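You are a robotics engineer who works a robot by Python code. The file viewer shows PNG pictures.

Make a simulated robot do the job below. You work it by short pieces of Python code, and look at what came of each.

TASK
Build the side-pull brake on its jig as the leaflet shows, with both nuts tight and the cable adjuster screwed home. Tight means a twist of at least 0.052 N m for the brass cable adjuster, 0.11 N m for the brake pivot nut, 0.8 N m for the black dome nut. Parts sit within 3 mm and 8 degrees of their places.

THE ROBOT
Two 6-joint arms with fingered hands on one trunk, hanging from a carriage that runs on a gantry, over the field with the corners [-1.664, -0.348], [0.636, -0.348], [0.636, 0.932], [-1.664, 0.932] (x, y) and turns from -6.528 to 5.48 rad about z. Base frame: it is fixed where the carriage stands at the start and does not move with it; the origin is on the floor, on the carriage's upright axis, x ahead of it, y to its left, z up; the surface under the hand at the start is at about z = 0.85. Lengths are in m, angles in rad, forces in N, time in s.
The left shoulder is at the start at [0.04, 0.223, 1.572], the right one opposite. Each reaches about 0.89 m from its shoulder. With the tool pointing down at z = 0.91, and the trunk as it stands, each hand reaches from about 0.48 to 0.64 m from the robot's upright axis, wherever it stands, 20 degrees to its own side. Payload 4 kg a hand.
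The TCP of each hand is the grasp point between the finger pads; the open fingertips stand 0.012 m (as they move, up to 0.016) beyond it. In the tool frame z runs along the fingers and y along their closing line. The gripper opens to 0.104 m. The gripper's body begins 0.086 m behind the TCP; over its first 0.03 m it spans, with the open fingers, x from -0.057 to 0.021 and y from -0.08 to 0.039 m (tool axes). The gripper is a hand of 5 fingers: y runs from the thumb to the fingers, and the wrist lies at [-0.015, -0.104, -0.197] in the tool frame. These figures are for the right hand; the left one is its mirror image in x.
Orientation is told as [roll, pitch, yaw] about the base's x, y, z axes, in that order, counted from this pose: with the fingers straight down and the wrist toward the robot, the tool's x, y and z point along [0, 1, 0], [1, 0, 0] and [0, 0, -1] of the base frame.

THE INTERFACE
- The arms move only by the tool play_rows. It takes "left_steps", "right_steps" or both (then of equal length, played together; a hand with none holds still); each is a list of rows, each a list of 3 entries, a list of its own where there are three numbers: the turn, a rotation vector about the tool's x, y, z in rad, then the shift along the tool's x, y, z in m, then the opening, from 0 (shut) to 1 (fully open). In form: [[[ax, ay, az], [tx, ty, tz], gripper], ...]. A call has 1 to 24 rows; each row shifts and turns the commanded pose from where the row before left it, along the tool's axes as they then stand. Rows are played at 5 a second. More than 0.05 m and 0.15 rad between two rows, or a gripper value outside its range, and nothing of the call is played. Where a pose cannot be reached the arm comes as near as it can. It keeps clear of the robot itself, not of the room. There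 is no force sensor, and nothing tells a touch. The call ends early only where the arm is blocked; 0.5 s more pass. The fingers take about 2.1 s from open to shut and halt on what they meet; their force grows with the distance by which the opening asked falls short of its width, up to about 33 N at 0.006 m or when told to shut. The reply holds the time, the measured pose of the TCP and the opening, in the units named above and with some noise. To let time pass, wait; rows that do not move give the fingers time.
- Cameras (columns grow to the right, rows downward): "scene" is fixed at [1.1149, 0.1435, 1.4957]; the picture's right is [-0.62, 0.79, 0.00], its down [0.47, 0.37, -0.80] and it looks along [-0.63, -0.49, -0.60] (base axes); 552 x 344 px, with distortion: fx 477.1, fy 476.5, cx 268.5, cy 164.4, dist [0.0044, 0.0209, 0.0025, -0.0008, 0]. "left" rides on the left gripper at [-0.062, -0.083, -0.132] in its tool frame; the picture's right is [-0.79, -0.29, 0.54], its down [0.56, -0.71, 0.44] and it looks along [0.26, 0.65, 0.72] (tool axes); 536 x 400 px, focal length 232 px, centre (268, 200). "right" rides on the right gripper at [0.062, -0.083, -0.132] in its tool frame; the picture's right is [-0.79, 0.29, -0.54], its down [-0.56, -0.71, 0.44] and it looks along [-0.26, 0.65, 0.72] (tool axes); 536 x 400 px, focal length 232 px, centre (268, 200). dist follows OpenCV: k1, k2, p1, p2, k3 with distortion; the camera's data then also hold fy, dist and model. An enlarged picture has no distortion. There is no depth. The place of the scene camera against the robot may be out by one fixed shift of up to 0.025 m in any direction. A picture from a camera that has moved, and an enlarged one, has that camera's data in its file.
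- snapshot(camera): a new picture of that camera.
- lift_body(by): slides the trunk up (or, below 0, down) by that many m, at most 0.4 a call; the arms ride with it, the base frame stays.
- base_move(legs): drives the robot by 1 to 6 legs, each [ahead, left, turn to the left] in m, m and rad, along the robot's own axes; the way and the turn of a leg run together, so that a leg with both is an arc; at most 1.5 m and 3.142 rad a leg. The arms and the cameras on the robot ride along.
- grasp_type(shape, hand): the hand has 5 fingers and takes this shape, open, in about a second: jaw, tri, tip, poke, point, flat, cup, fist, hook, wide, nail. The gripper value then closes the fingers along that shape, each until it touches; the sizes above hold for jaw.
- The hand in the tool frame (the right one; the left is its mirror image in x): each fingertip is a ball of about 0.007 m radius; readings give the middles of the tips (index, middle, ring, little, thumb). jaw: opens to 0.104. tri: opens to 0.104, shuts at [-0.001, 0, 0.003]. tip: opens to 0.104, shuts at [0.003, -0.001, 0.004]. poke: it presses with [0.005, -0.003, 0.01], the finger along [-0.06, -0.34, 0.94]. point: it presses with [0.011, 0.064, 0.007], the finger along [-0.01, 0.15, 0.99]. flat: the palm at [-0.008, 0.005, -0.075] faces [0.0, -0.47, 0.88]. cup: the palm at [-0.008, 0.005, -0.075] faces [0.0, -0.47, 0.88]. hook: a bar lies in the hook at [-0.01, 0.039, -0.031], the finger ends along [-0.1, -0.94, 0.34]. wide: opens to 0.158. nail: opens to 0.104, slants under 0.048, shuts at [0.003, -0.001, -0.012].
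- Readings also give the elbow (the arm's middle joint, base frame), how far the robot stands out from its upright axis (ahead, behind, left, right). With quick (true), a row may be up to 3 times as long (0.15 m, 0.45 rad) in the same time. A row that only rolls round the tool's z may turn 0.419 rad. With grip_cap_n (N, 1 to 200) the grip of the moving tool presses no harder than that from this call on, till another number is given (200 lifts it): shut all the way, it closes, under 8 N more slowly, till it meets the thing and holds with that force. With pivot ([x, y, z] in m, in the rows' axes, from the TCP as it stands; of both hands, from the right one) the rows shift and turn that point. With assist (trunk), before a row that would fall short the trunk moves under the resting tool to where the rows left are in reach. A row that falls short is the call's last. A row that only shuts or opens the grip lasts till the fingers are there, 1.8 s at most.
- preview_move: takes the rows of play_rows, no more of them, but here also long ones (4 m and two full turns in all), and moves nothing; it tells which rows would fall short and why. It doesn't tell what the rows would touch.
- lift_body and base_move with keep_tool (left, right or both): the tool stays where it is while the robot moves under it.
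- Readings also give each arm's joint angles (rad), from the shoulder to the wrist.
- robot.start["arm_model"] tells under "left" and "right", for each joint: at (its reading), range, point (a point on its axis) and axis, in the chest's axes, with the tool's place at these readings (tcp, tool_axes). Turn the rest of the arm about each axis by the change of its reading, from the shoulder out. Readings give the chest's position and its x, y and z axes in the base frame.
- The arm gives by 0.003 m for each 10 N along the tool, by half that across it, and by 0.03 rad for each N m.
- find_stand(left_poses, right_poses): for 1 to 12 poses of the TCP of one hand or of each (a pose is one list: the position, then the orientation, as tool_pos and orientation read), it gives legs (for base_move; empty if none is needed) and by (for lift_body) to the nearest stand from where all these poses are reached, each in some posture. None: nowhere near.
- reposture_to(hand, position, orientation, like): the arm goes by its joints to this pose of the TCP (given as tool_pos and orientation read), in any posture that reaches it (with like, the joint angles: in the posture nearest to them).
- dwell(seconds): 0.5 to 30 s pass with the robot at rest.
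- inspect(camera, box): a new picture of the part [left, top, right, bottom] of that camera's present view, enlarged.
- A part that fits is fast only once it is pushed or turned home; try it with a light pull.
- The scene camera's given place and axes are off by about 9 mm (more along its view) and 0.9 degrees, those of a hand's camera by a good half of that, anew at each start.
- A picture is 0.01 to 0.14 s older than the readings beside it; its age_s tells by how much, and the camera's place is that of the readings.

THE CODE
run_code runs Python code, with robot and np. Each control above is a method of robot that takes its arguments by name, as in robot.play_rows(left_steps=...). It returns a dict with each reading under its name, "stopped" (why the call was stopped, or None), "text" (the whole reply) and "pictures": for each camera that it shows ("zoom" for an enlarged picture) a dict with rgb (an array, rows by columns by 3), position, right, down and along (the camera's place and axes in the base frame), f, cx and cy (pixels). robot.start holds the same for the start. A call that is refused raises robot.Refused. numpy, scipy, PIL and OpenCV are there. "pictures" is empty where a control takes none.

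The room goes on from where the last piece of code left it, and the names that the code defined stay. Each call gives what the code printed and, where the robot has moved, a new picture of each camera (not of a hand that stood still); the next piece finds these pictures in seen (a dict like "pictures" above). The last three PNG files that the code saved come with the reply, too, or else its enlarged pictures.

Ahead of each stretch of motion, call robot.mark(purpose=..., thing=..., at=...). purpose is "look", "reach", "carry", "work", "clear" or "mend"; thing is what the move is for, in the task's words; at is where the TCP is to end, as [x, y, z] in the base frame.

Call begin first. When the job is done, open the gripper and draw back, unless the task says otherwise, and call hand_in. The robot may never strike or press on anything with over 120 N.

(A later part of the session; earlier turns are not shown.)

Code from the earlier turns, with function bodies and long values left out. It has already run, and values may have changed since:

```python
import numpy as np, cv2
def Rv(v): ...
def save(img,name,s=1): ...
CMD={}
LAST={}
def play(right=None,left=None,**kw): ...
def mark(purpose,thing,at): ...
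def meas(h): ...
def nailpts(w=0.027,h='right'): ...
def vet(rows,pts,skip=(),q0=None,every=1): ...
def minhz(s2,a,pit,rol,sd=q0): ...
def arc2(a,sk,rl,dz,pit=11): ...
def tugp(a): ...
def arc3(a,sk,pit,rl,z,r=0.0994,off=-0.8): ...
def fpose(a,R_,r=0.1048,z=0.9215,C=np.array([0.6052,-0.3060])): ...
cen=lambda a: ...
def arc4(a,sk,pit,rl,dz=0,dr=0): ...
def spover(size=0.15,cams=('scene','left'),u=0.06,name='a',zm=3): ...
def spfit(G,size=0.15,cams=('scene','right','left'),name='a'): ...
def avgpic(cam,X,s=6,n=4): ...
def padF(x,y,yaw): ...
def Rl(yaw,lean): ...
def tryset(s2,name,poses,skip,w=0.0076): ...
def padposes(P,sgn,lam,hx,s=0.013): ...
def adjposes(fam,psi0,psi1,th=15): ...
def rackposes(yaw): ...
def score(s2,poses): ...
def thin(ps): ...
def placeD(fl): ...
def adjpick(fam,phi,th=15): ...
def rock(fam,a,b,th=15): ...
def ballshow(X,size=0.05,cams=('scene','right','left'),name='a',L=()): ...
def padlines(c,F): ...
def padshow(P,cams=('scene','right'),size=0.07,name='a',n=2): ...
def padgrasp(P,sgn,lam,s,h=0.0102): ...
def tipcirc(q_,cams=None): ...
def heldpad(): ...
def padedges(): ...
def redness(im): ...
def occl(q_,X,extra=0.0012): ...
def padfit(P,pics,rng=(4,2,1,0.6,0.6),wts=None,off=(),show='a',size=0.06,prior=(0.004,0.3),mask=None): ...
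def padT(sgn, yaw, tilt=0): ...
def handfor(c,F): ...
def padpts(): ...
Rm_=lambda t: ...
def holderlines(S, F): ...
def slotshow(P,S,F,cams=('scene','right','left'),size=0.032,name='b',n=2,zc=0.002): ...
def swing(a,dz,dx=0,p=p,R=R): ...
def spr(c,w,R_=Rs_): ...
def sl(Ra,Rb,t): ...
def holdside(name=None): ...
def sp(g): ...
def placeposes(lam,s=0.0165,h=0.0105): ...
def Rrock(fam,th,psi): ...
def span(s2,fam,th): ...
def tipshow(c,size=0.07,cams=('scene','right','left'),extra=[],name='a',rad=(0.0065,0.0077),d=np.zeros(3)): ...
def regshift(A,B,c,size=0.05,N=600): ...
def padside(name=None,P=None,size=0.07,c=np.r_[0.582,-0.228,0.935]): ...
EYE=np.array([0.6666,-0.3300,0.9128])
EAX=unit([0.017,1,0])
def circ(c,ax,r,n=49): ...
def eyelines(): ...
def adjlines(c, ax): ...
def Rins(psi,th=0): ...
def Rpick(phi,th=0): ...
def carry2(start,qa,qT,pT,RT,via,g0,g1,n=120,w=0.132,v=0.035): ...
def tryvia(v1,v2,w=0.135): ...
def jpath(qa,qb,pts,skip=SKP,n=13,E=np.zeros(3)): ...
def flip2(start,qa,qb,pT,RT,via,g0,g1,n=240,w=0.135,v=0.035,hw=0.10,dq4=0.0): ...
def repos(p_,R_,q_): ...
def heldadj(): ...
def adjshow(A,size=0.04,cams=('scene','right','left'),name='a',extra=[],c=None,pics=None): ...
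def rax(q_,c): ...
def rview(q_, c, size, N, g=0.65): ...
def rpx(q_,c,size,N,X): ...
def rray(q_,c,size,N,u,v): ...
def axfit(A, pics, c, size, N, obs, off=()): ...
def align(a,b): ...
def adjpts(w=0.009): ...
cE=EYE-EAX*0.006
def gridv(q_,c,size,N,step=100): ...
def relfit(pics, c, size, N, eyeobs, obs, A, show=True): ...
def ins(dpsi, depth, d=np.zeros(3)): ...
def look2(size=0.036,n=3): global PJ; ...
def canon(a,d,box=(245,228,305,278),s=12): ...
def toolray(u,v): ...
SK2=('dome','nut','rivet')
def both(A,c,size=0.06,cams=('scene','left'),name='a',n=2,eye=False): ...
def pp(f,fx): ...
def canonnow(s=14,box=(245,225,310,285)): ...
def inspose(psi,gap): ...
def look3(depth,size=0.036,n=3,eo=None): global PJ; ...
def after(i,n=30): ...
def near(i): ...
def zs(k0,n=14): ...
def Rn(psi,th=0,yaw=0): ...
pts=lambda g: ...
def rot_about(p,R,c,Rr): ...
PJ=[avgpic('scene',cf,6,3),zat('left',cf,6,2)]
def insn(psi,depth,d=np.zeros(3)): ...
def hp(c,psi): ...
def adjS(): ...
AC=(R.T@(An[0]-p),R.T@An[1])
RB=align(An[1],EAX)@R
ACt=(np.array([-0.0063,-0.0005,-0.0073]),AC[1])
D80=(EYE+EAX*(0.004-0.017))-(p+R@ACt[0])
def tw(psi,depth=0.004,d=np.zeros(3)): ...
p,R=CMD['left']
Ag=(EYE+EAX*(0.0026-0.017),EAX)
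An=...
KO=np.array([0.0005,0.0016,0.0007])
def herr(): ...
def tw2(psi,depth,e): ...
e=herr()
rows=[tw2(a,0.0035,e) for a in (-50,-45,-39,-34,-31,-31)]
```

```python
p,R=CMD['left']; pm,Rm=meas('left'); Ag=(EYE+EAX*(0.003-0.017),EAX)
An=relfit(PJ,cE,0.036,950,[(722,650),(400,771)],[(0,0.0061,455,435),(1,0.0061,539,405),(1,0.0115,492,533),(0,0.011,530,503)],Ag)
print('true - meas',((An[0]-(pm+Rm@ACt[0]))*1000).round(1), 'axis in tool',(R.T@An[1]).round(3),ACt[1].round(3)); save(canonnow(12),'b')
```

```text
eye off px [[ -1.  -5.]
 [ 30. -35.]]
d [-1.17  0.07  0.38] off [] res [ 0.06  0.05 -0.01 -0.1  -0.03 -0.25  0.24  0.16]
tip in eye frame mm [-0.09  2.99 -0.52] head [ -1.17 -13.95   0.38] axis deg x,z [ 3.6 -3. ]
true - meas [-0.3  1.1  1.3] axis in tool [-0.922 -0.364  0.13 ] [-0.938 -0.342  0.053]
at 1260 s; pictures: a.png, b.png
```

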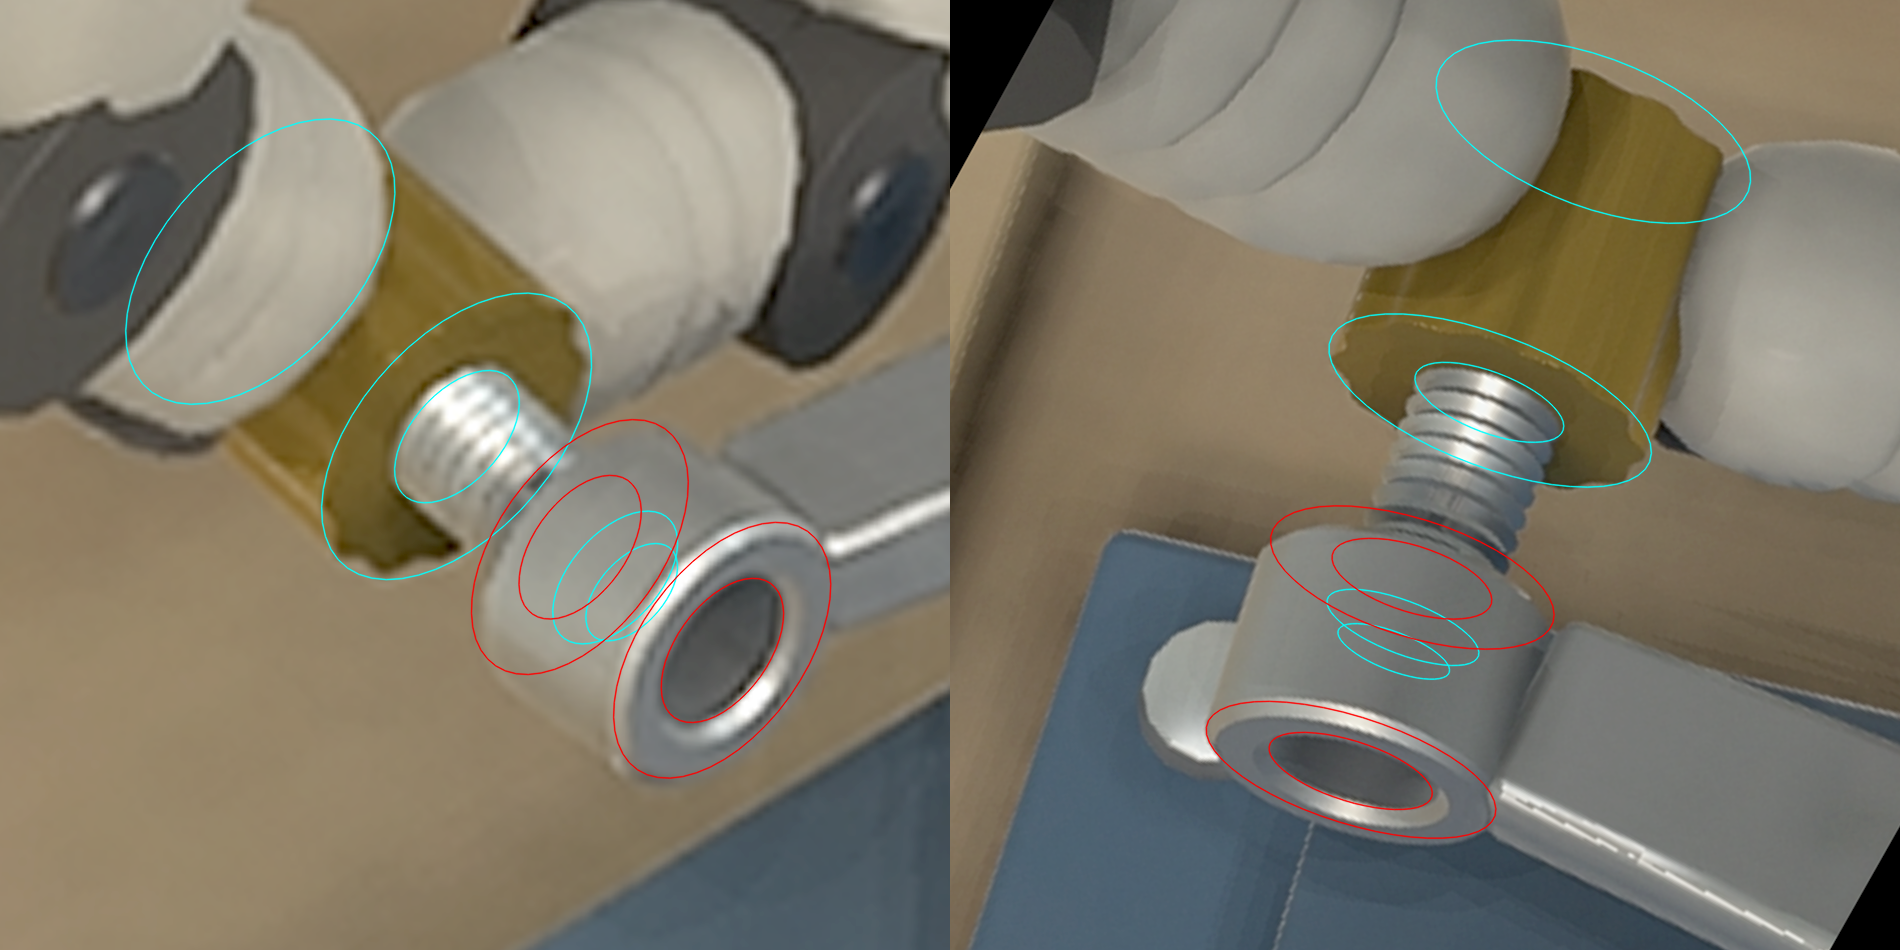

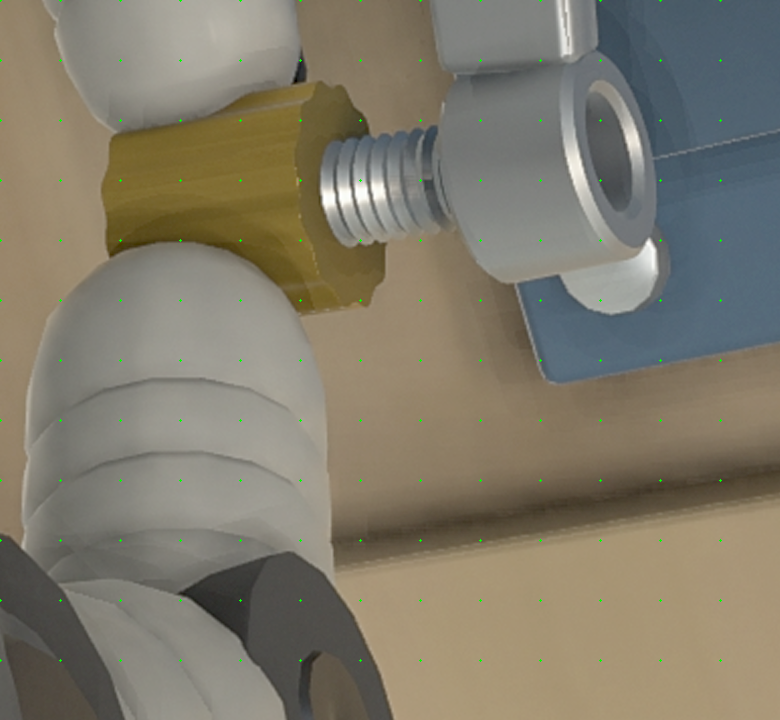

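```python
KO=np.array([-0.0005,0.0009,0.0014]); e=herr(); print((tw2(-31,0.0037,e)[0]-p)*1000)
rows=[tw2(a,0.0037,e) for a in (-29,-24,-18,-12,-8,-6,-6)]
r=play(left=rows); print(np.array(LAST['left_fingertips'])[[0,4]],herr()*1000); look2()
```

```text
[ 1.3798  0.8435 -0.4855]
left t=1262.2 pos [ 0.6698 -0.3505  0.9043] rpy [  -0.7    6.8 -160.7] w 0.0075 err mm [-1.4 -0.4  0.8] deg [-0.03  0.03  0.17] q [-0.09  0.7   1.5   1.14 -1.09 -0.96] zc 1.4728
[[-0.007   0.0108 -0.0115]
 [ 0.0001 -0.0086 -0.0134]] [-1.4422 -0.3548  0.7548]
at 1262 s; pictures: scene, left, a.png
```

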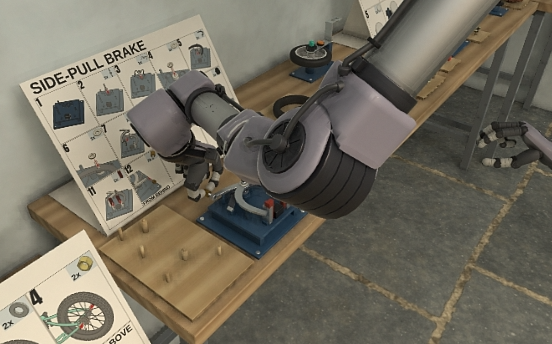

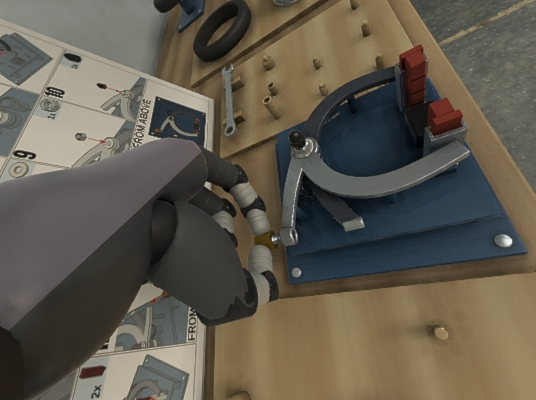

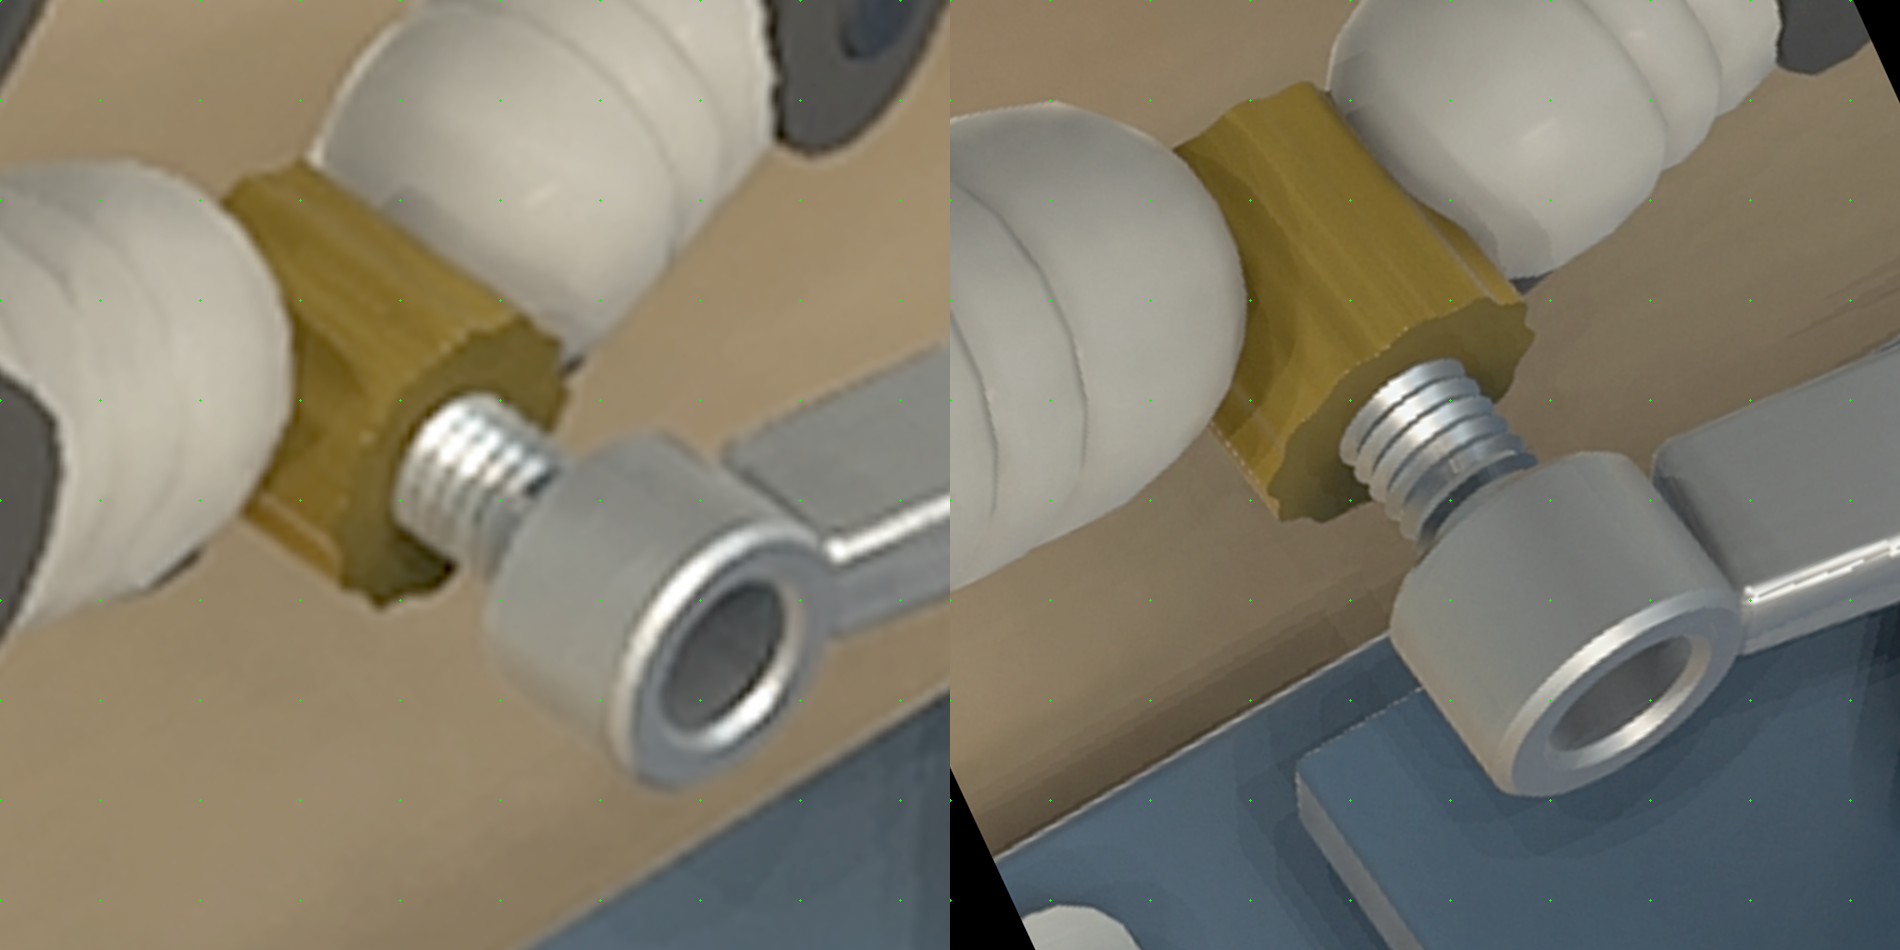

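```python
p,R=CMD['left']; pm,Rm=meas('left'); Ag=(EYE+EAX*(0.0035-0.017),EAX)
An=relfit(PJ,cE,0.036,950,[(724,657),(671,694)],[(0,0.0061,455,463),(1,0.0061,452,412),(1,0.011,528,505),(0,0.0105,528,518)],Ag,show=False)
print('true - meas',((An[0]-(pm+Rm@ACt[0]))*1000).round(1))
KO=np.array([-0.0005,0.0006,0.0012]); e=herr(); print((tw2(-6,0.0037,e)[0]-p)*1000)
rows=[tw2(a,0.0037,e) for a in (-3,2,8,14,19,24,27,28,28)]
r=play(left=rows); print(np.array(LAST['left_fingertips'])[[0,4]],herr()*1000); look2(); save(canonnow(12),'b')
```

```text
eye off px [[  1.   2.]
 [-10. -60.]]
d [0.9  1.28 0.91] off [] res [ 0.16  0.08 -0.2  -0.12 -0.33 -0.08  0.39  0.05]
tip in eye frame mm [0.55 4.8  1.06] head [  0.88 -12.2    0.91] axis deg x,z [-1.1  0.5]
true - meas [-0.1  2.6  2. ]
[-0.5295  0.9109 -0.1189]
left t=1264.4 pos [ 0.6654 -0.3489  0.9039] rpy [ -13.1  -24.8 -158.6] w 0.0075 err mm [-0.8  0.3  0.5] deg [ 0.2  -0.13  0.16] q [ 0.12  0.74  0.84  1.99 -1.3  -1.66] zc 1.4728
[[-0.007   0.0108 -0.0115]
 [ 0.0001 -0.0086 -0.0134]] [-0.806   0.3182  0.5616]
at 1264 s; pictures: scene, left, a.png, b.png
```

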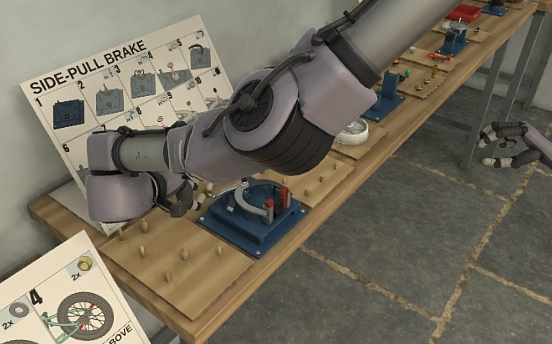

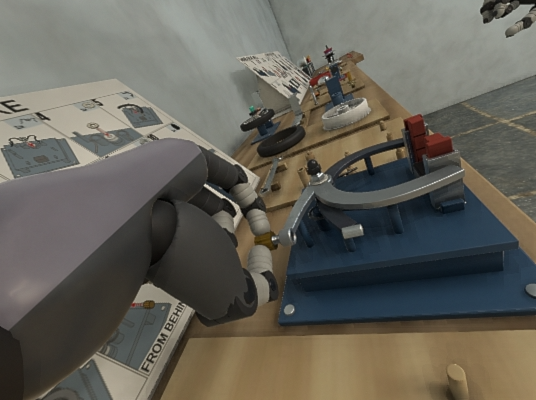

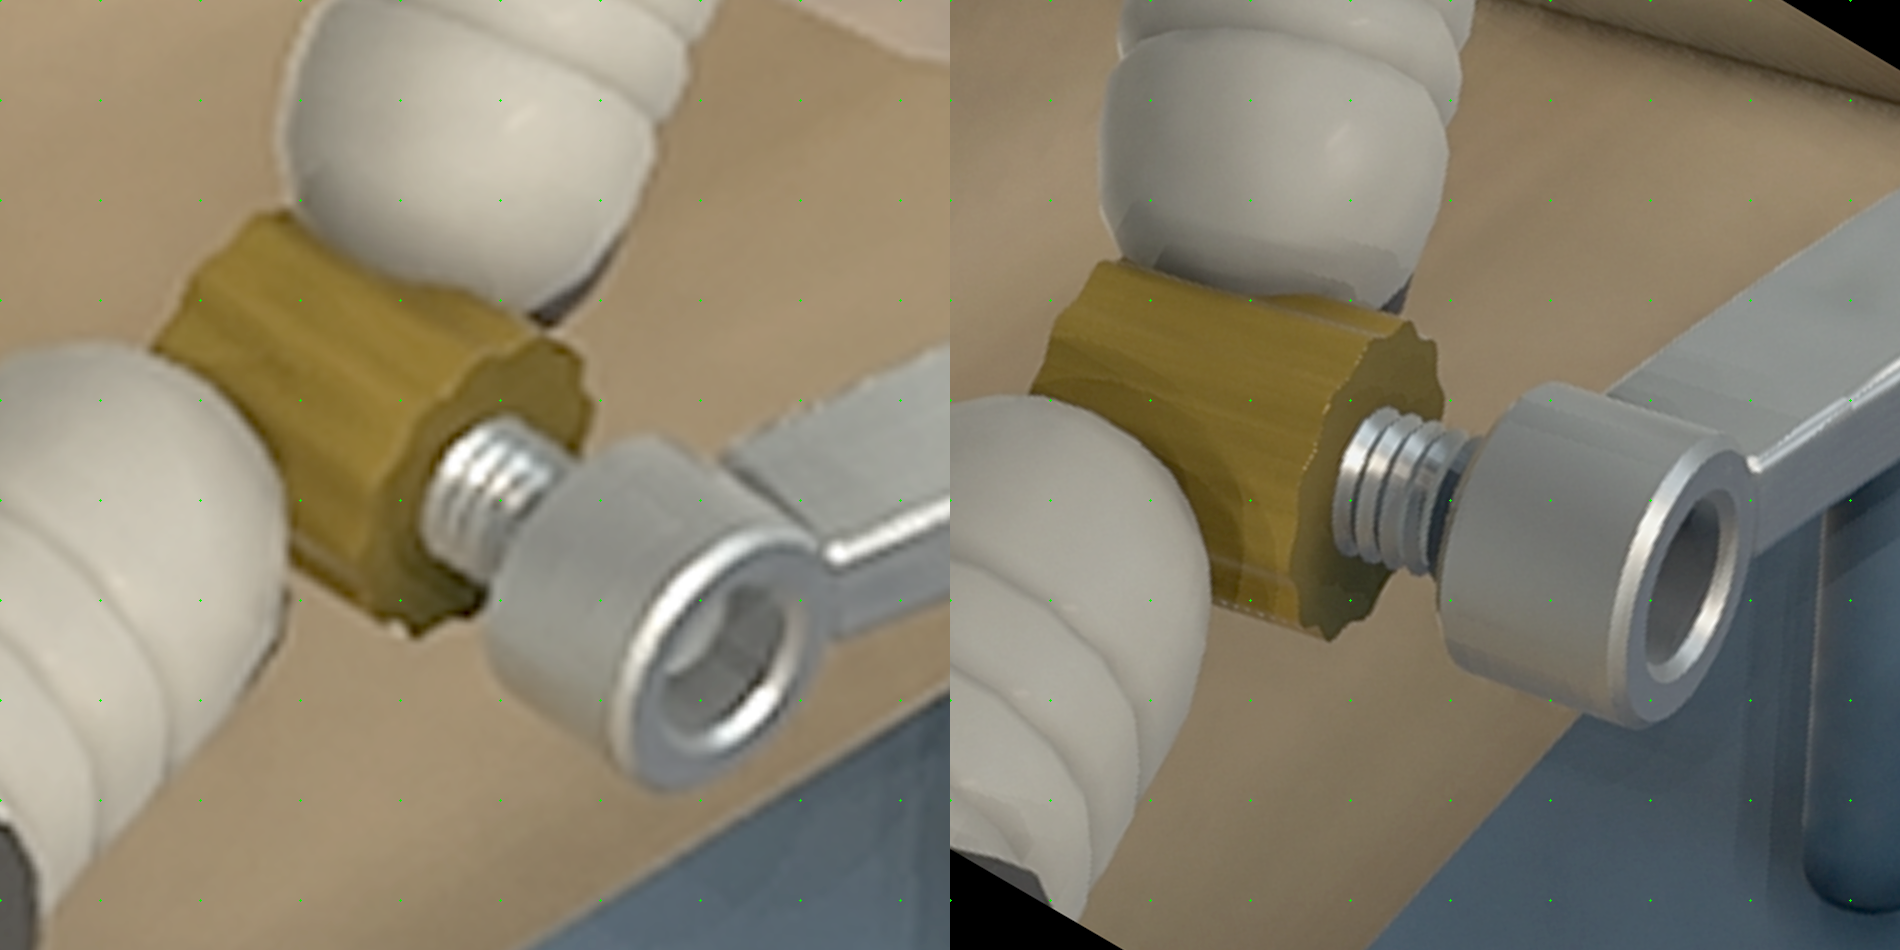

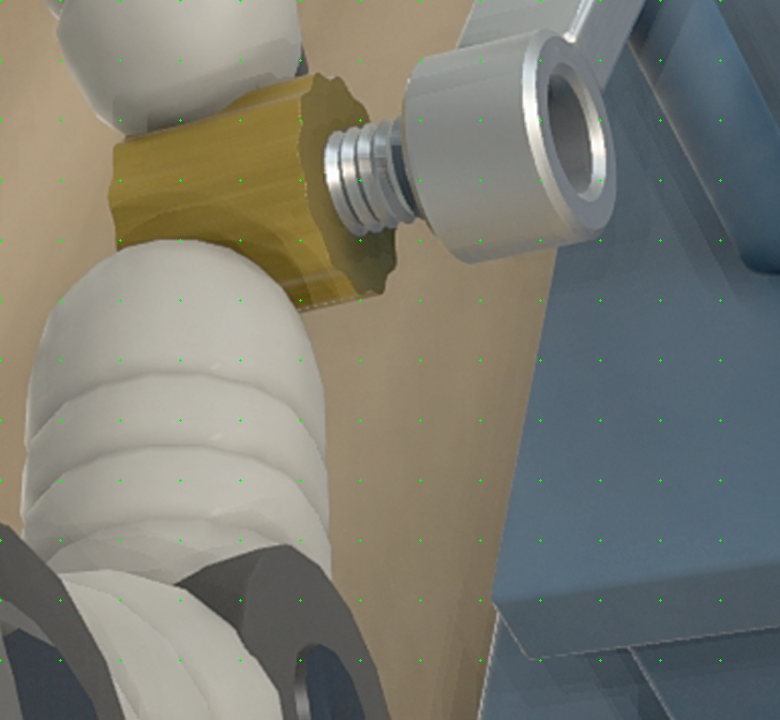

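```python
p,R=CMD['left']
rows=[(p+EAX*d+[0,0,0.0002],R,0.0) for d in (0.001,0.002,0.0025,0.0025)]
mark('work','brass cable adjuster, pushed to the thread',rows[-1][0])
r=play(left=rows); print(np.array(LAST['left_fingertips'])[[0,4]],herr()*1000); look2()
```

```text
left t=1265.2 pos [ 0.6644 -0.3459  0.9038] rpy [ -12.9  -25.2 -158.7] w 0.0075 err mm [-1.8  0.8  0.3] deg [-0.14  0.14  0.15] q [ 0.11  0.74  0.85  2.   -1.3  -1.67] zc 1.4728
[[-0.007   0.0124 -0.0117]
 [ 0.0001 -0.0086 -0.0134]] [-1.8222  0.8481  0.2825]
at 1265 s; pictures: scene, a.png
```

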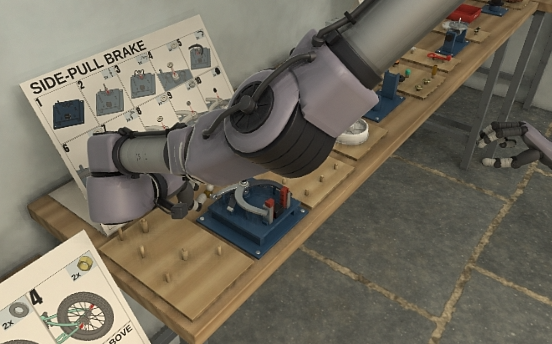

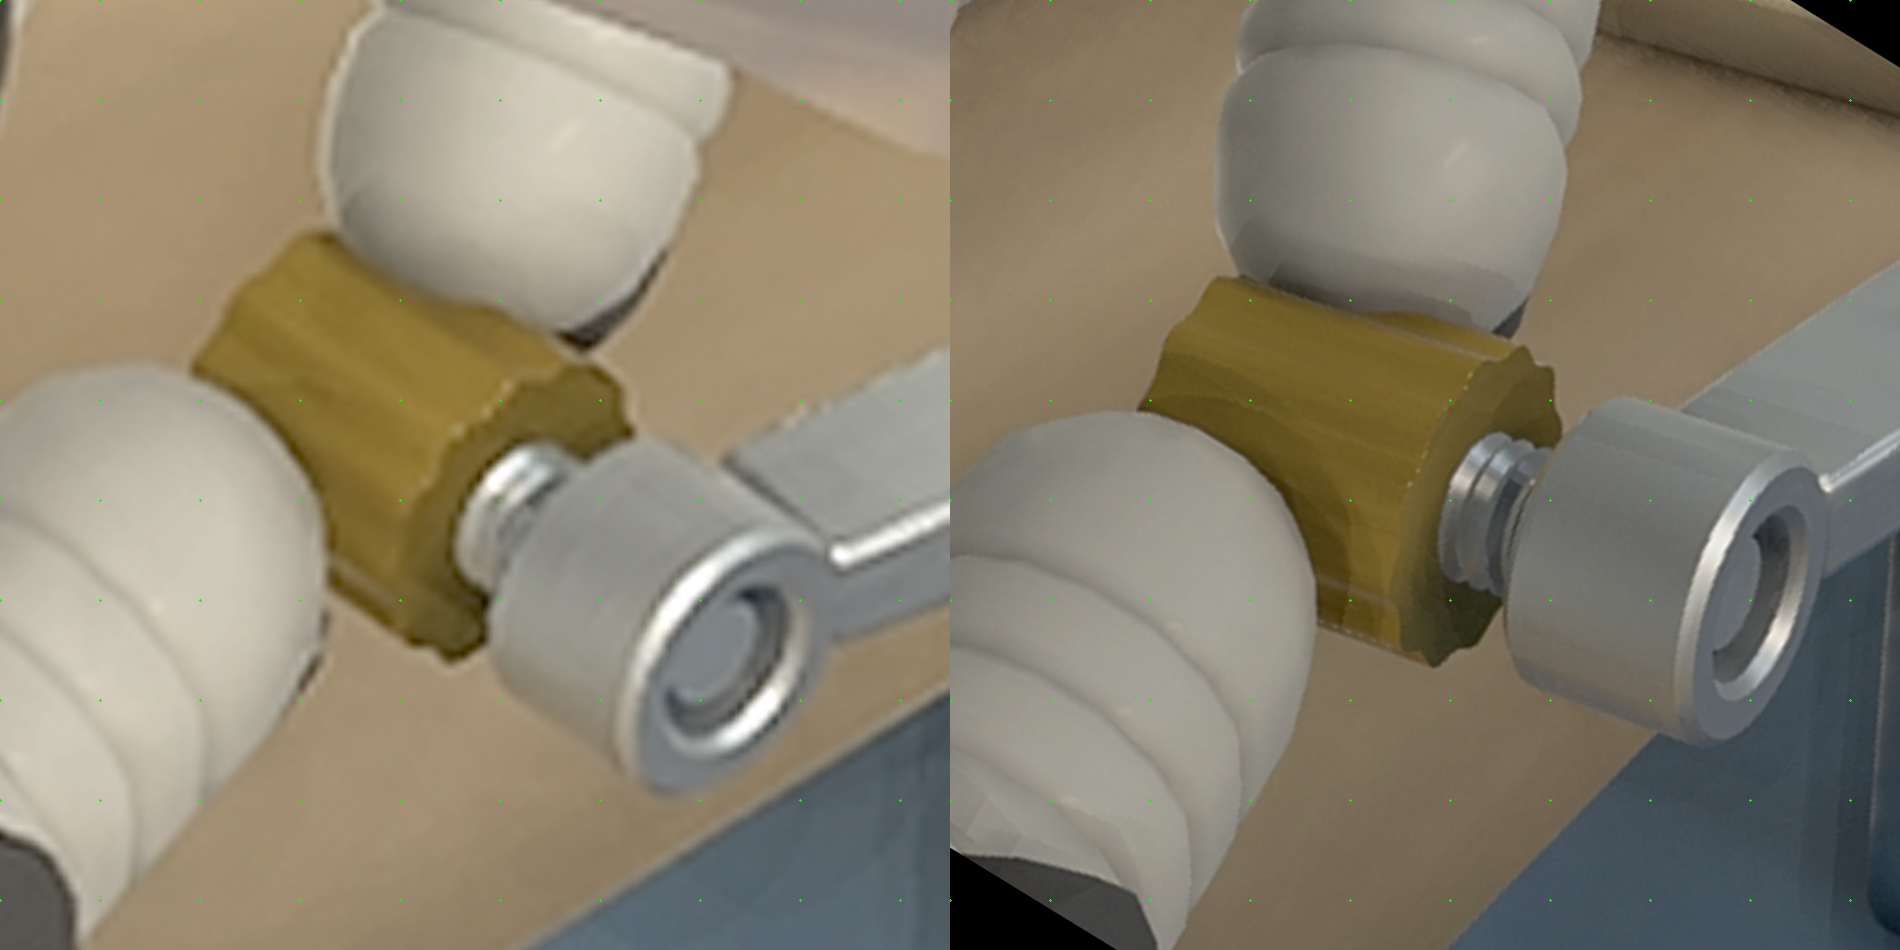

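```python
p,R=CMD['left']
rows=[(p+EAX*d+[0.0005,0,0.0002],R,0.0) for d in (0.0008,0.0016,0.0016)]
r=play(left=rows); print(np.array(LAST['left_fingertips'])[[0,4]],herr()*1000); look2()
```

```text
left t=1266.8 pos [ 0.6663 -0.3433  0.9033] rpy [ -12.9  -25.2 -158.7] w 0.0075 err mm [-0.4  1.8 -0.5] deg [-0.09  0.14  0.19] q [ 0.1   0.75  0.86  2.01 -1.29 -1.67] zc 1.4728
[[-0.0069  0.0105 -0.0122]
 [ 0.0001 -0.0086 -0.0134]] [-0.4428  1.7946 -0.4903]
at 1267 s; pictures: scene, a.png
```

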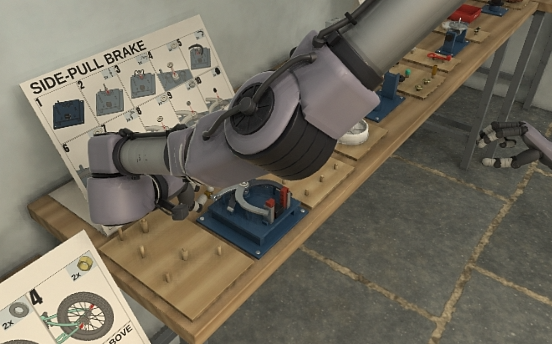

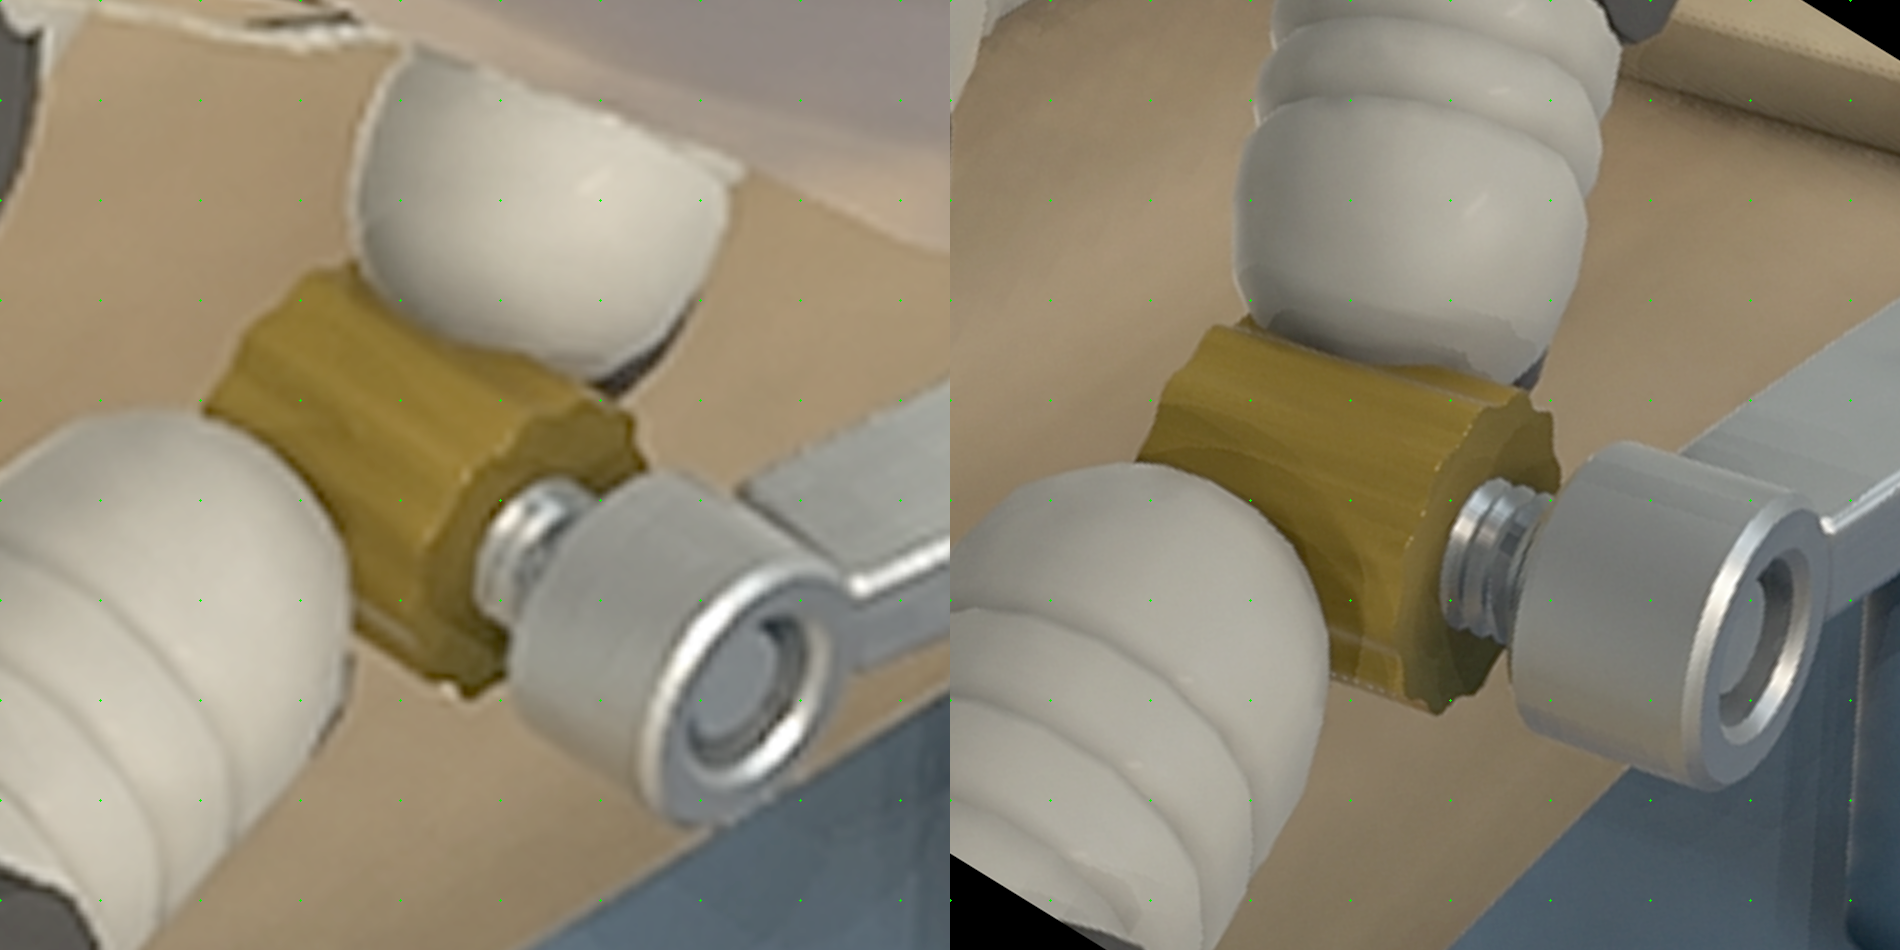

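```python
p,R=CMD['left']
rows=[(p-EAX*d+[-0.0003,0,0.0005],R,0.0) for d in (0.001,0.002,0.0026,0.0026)]
mark('work','brass cable adjuster, tried with a light pull',rows[-1][0])
r=play(left=rows); print(np.array(LAST['left_fingertips'])[[0,4]],herr()*1000); look2()
```

```text
left t=1267.7 pos [ 0.6651 -0.3456  0.9041] rpy [ -13.   -25.3 -158.7] w 0.0075 err mm [-1.3  2.1 -0.1] deg [-0.1   0.24  0.15] q [ 0.11  0.74  0.85  2.   -1.3  -1.67] zc 1.4728
[[-0.0065  0.0116 -0.0129]
 [ 0.0001 -0.0086 -0.0134]] [-1.2412  2.121  -0.111 ]
at 1268 s; pictures: scene, a.png
```

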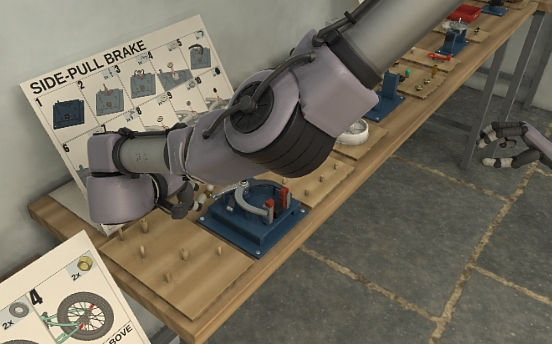

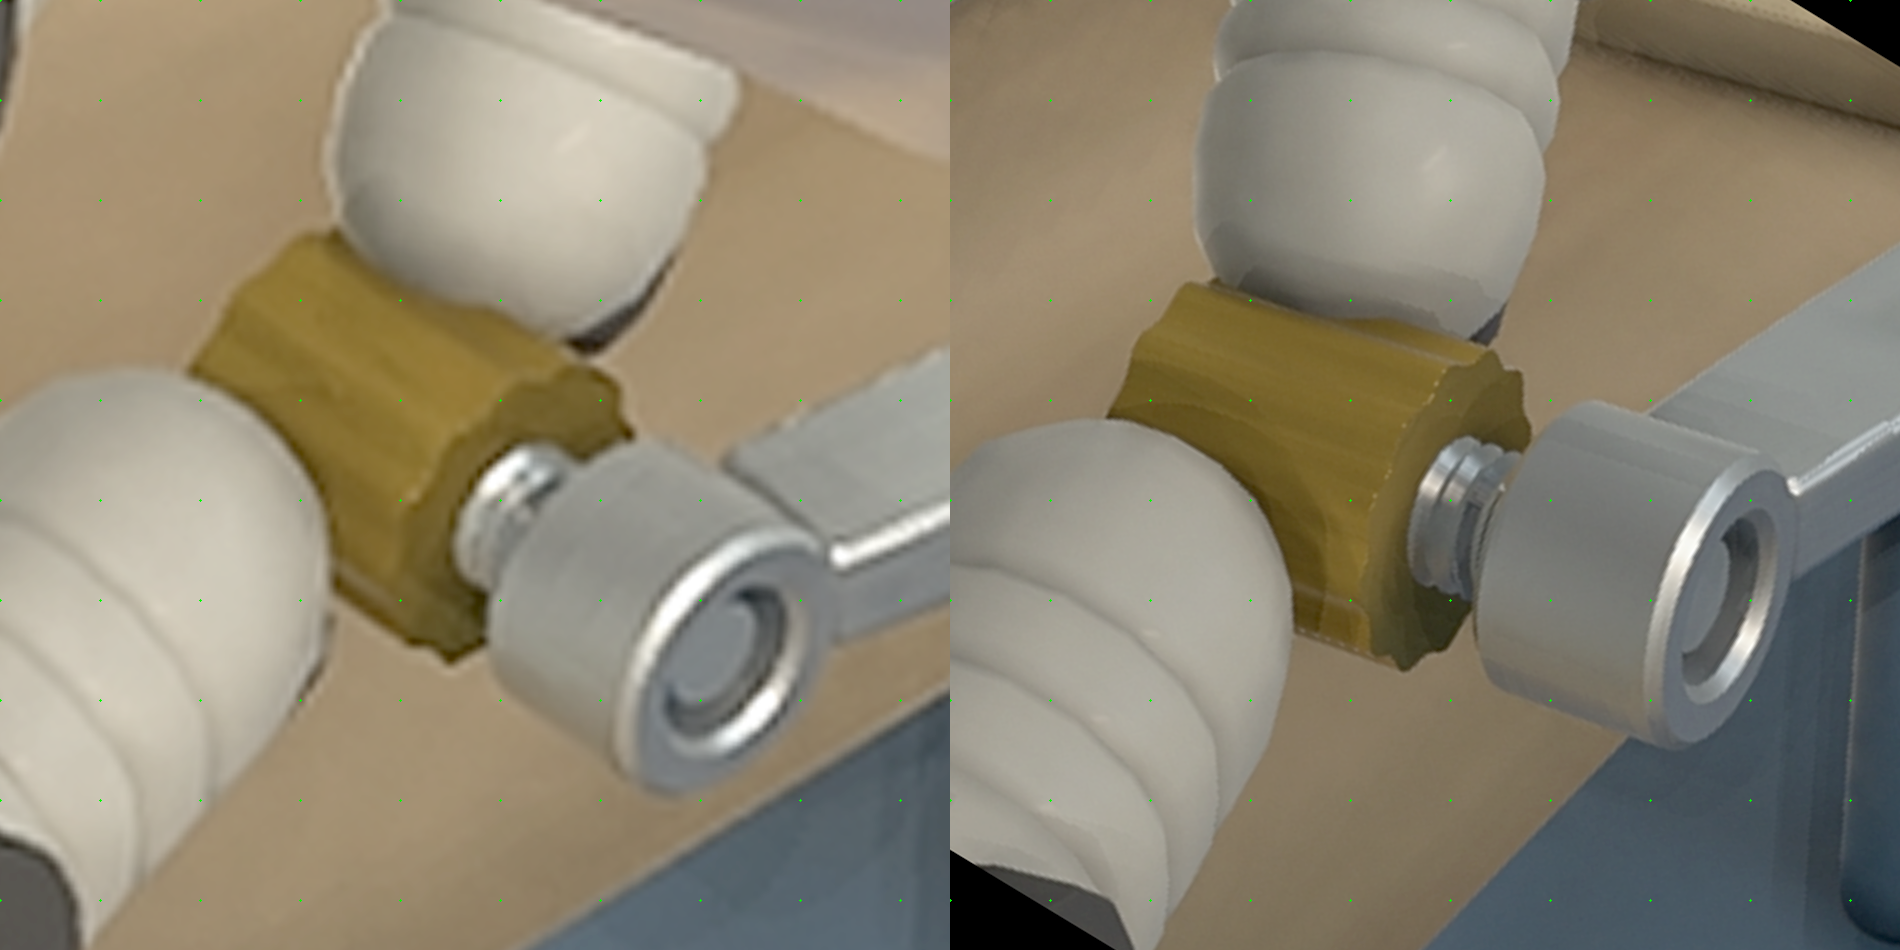

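```python
PS=[-85,-80,-52,-31,-6,28]; OF=np.array([[-1.2,3.6,-0.4],[-1.2,3.4,-0.2],[-1.3,1.9,1.3],[-2.1,1.5,1.6],[-2.2,1.6,1.8],[-1.8,2.4,1.5]])/1000
def tw3(psi,depth,g,d=np.zeros(3)):
    R_=Rv(EAX*np.radians(psi+80))@RB; off=np.array([np.interp(psi,PS,OF[:,i]) for i in range(3)])
    return (EYE+EAX*(depth-0.017)-off+d-R_@ACt[0],R_,g)
p,R=CMD['left']; print((tw3(28,0.0073,0)[0]-p)*1000)
GO=0.19
rows=[(p,R,GO)]+[tw3(a,0.0070,GO) for a in np.r_[25,np.linspace(18,-76,13),-81,-83,-83]]
vet(rows,lambda g:nailpts(0.0195,'left'),skip=SK2)
mark('work','brass cable adjuster, new grip for the next twist',rows[-1][0])
r=play(left=rows); print(np.array(LAST['left_fingertips'])[[0,4]],herr()*1000); look2()
```

```text
[-0.3065 -0.0551 -0.4452]
18 rows, step [0.002 0.137] min margin 0.23 q end [ 0.28  0.05  0.87 -0.79 -1.43 -0.68]
  clear [(10.8, 'eye'), (11.1, 'eye'), (11.0, 'eye'), (11.0, 'silver'), (10.8, 'silver'), (10.5, 'eye'), (9.8, 'eye'), (9.1, 'eye'), (8.6, 'eye'), (8.3, 'eye'), (8.3, 'eye'), (6.7, 'plate'), (5.4, 'plate'), (4.9, 'plate'), (4.9, 'plate'), (5.1, 'plate'), (4.7, 'plate'), (4.7, 'plate')]
left t=1272.5 pos [ 0.6744 -0.3474  0.9128] rpy [  70.5   69.1 -106.2] w 0.0193 err mm [-0.9  2.  -1.1] deg [-0.13 -0.01  0.01] q [ 0.28  0.05  0.87 -0.79 -1.43 -0.68] zc 1.4728
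[[-0.0076  0.0159 -0.0119]
 [-0.0005 -0.0185 -0.0131]] [-0.9322  1.989  -1.1137]
at 1272 s; pictures: scene, left, a.png
```

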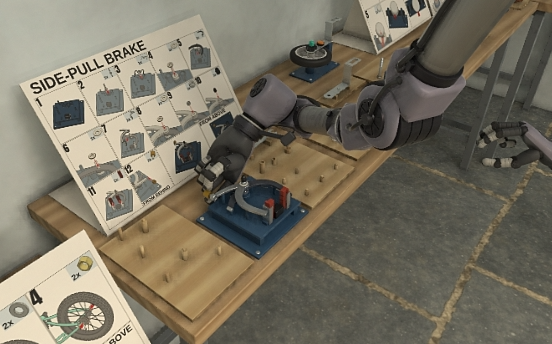

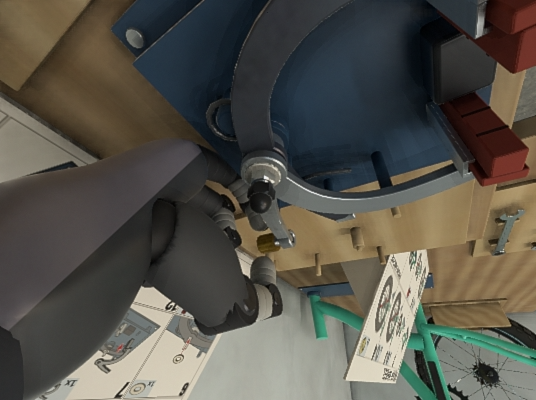

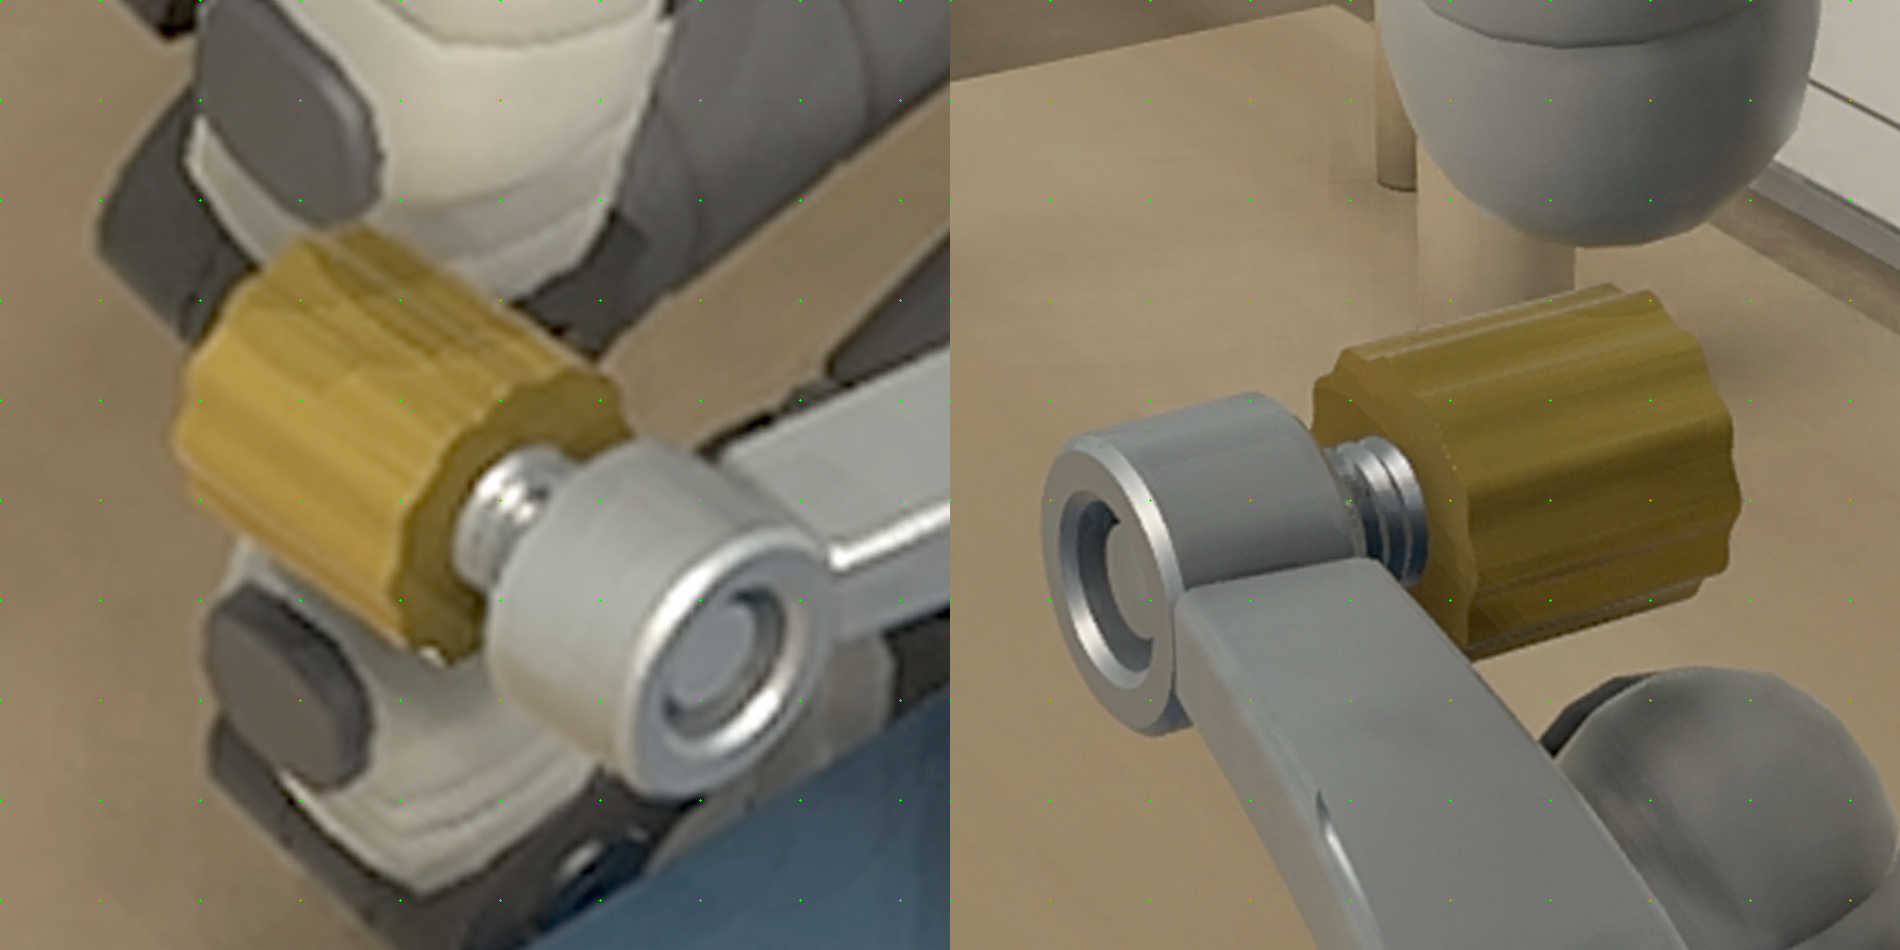

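```python
FW=np.r_[-80,np.linspace(-74,21,15),26,28]
def fwd(d0,d1,cap=4,a=FW,d=np.zeros(3)):
    p,R=CMD['left']
    rows=[(p,R,0.0)]+[tw3(x,d0+(d1-d0)*(x-a[0])/(a[-1]-a[0]),0.0,d) for x in a]
    mark('work','brass cable adjuster, screwed in',rows[-1][0])
    r=play(left=rows,grip_cap_n=cap); print(np.array(LAST['left_fingertips'])[[0,4]].ravel(),herr()*1000)
fwd(0.0075,0.0078); look2()
```

```text
left t=1277.2 pos [ 0.6668 -0.3456  0.9061] rpy [ -13.   -25.2 -159.1] w 0.0077 err mm [0.7 1.7 2.3] deg [-0.09  0.17 -0.22] q [ 0.1   0.75  0.86  2.   -1.3  -1.66] zc 1.4728
[-0.0067  0.011  -0.0113 -0.0005 -0.0121 -0.0135] [0.7871 1.7081 2.3241]
at 1277 s; pictures: scene, left, a.png
```

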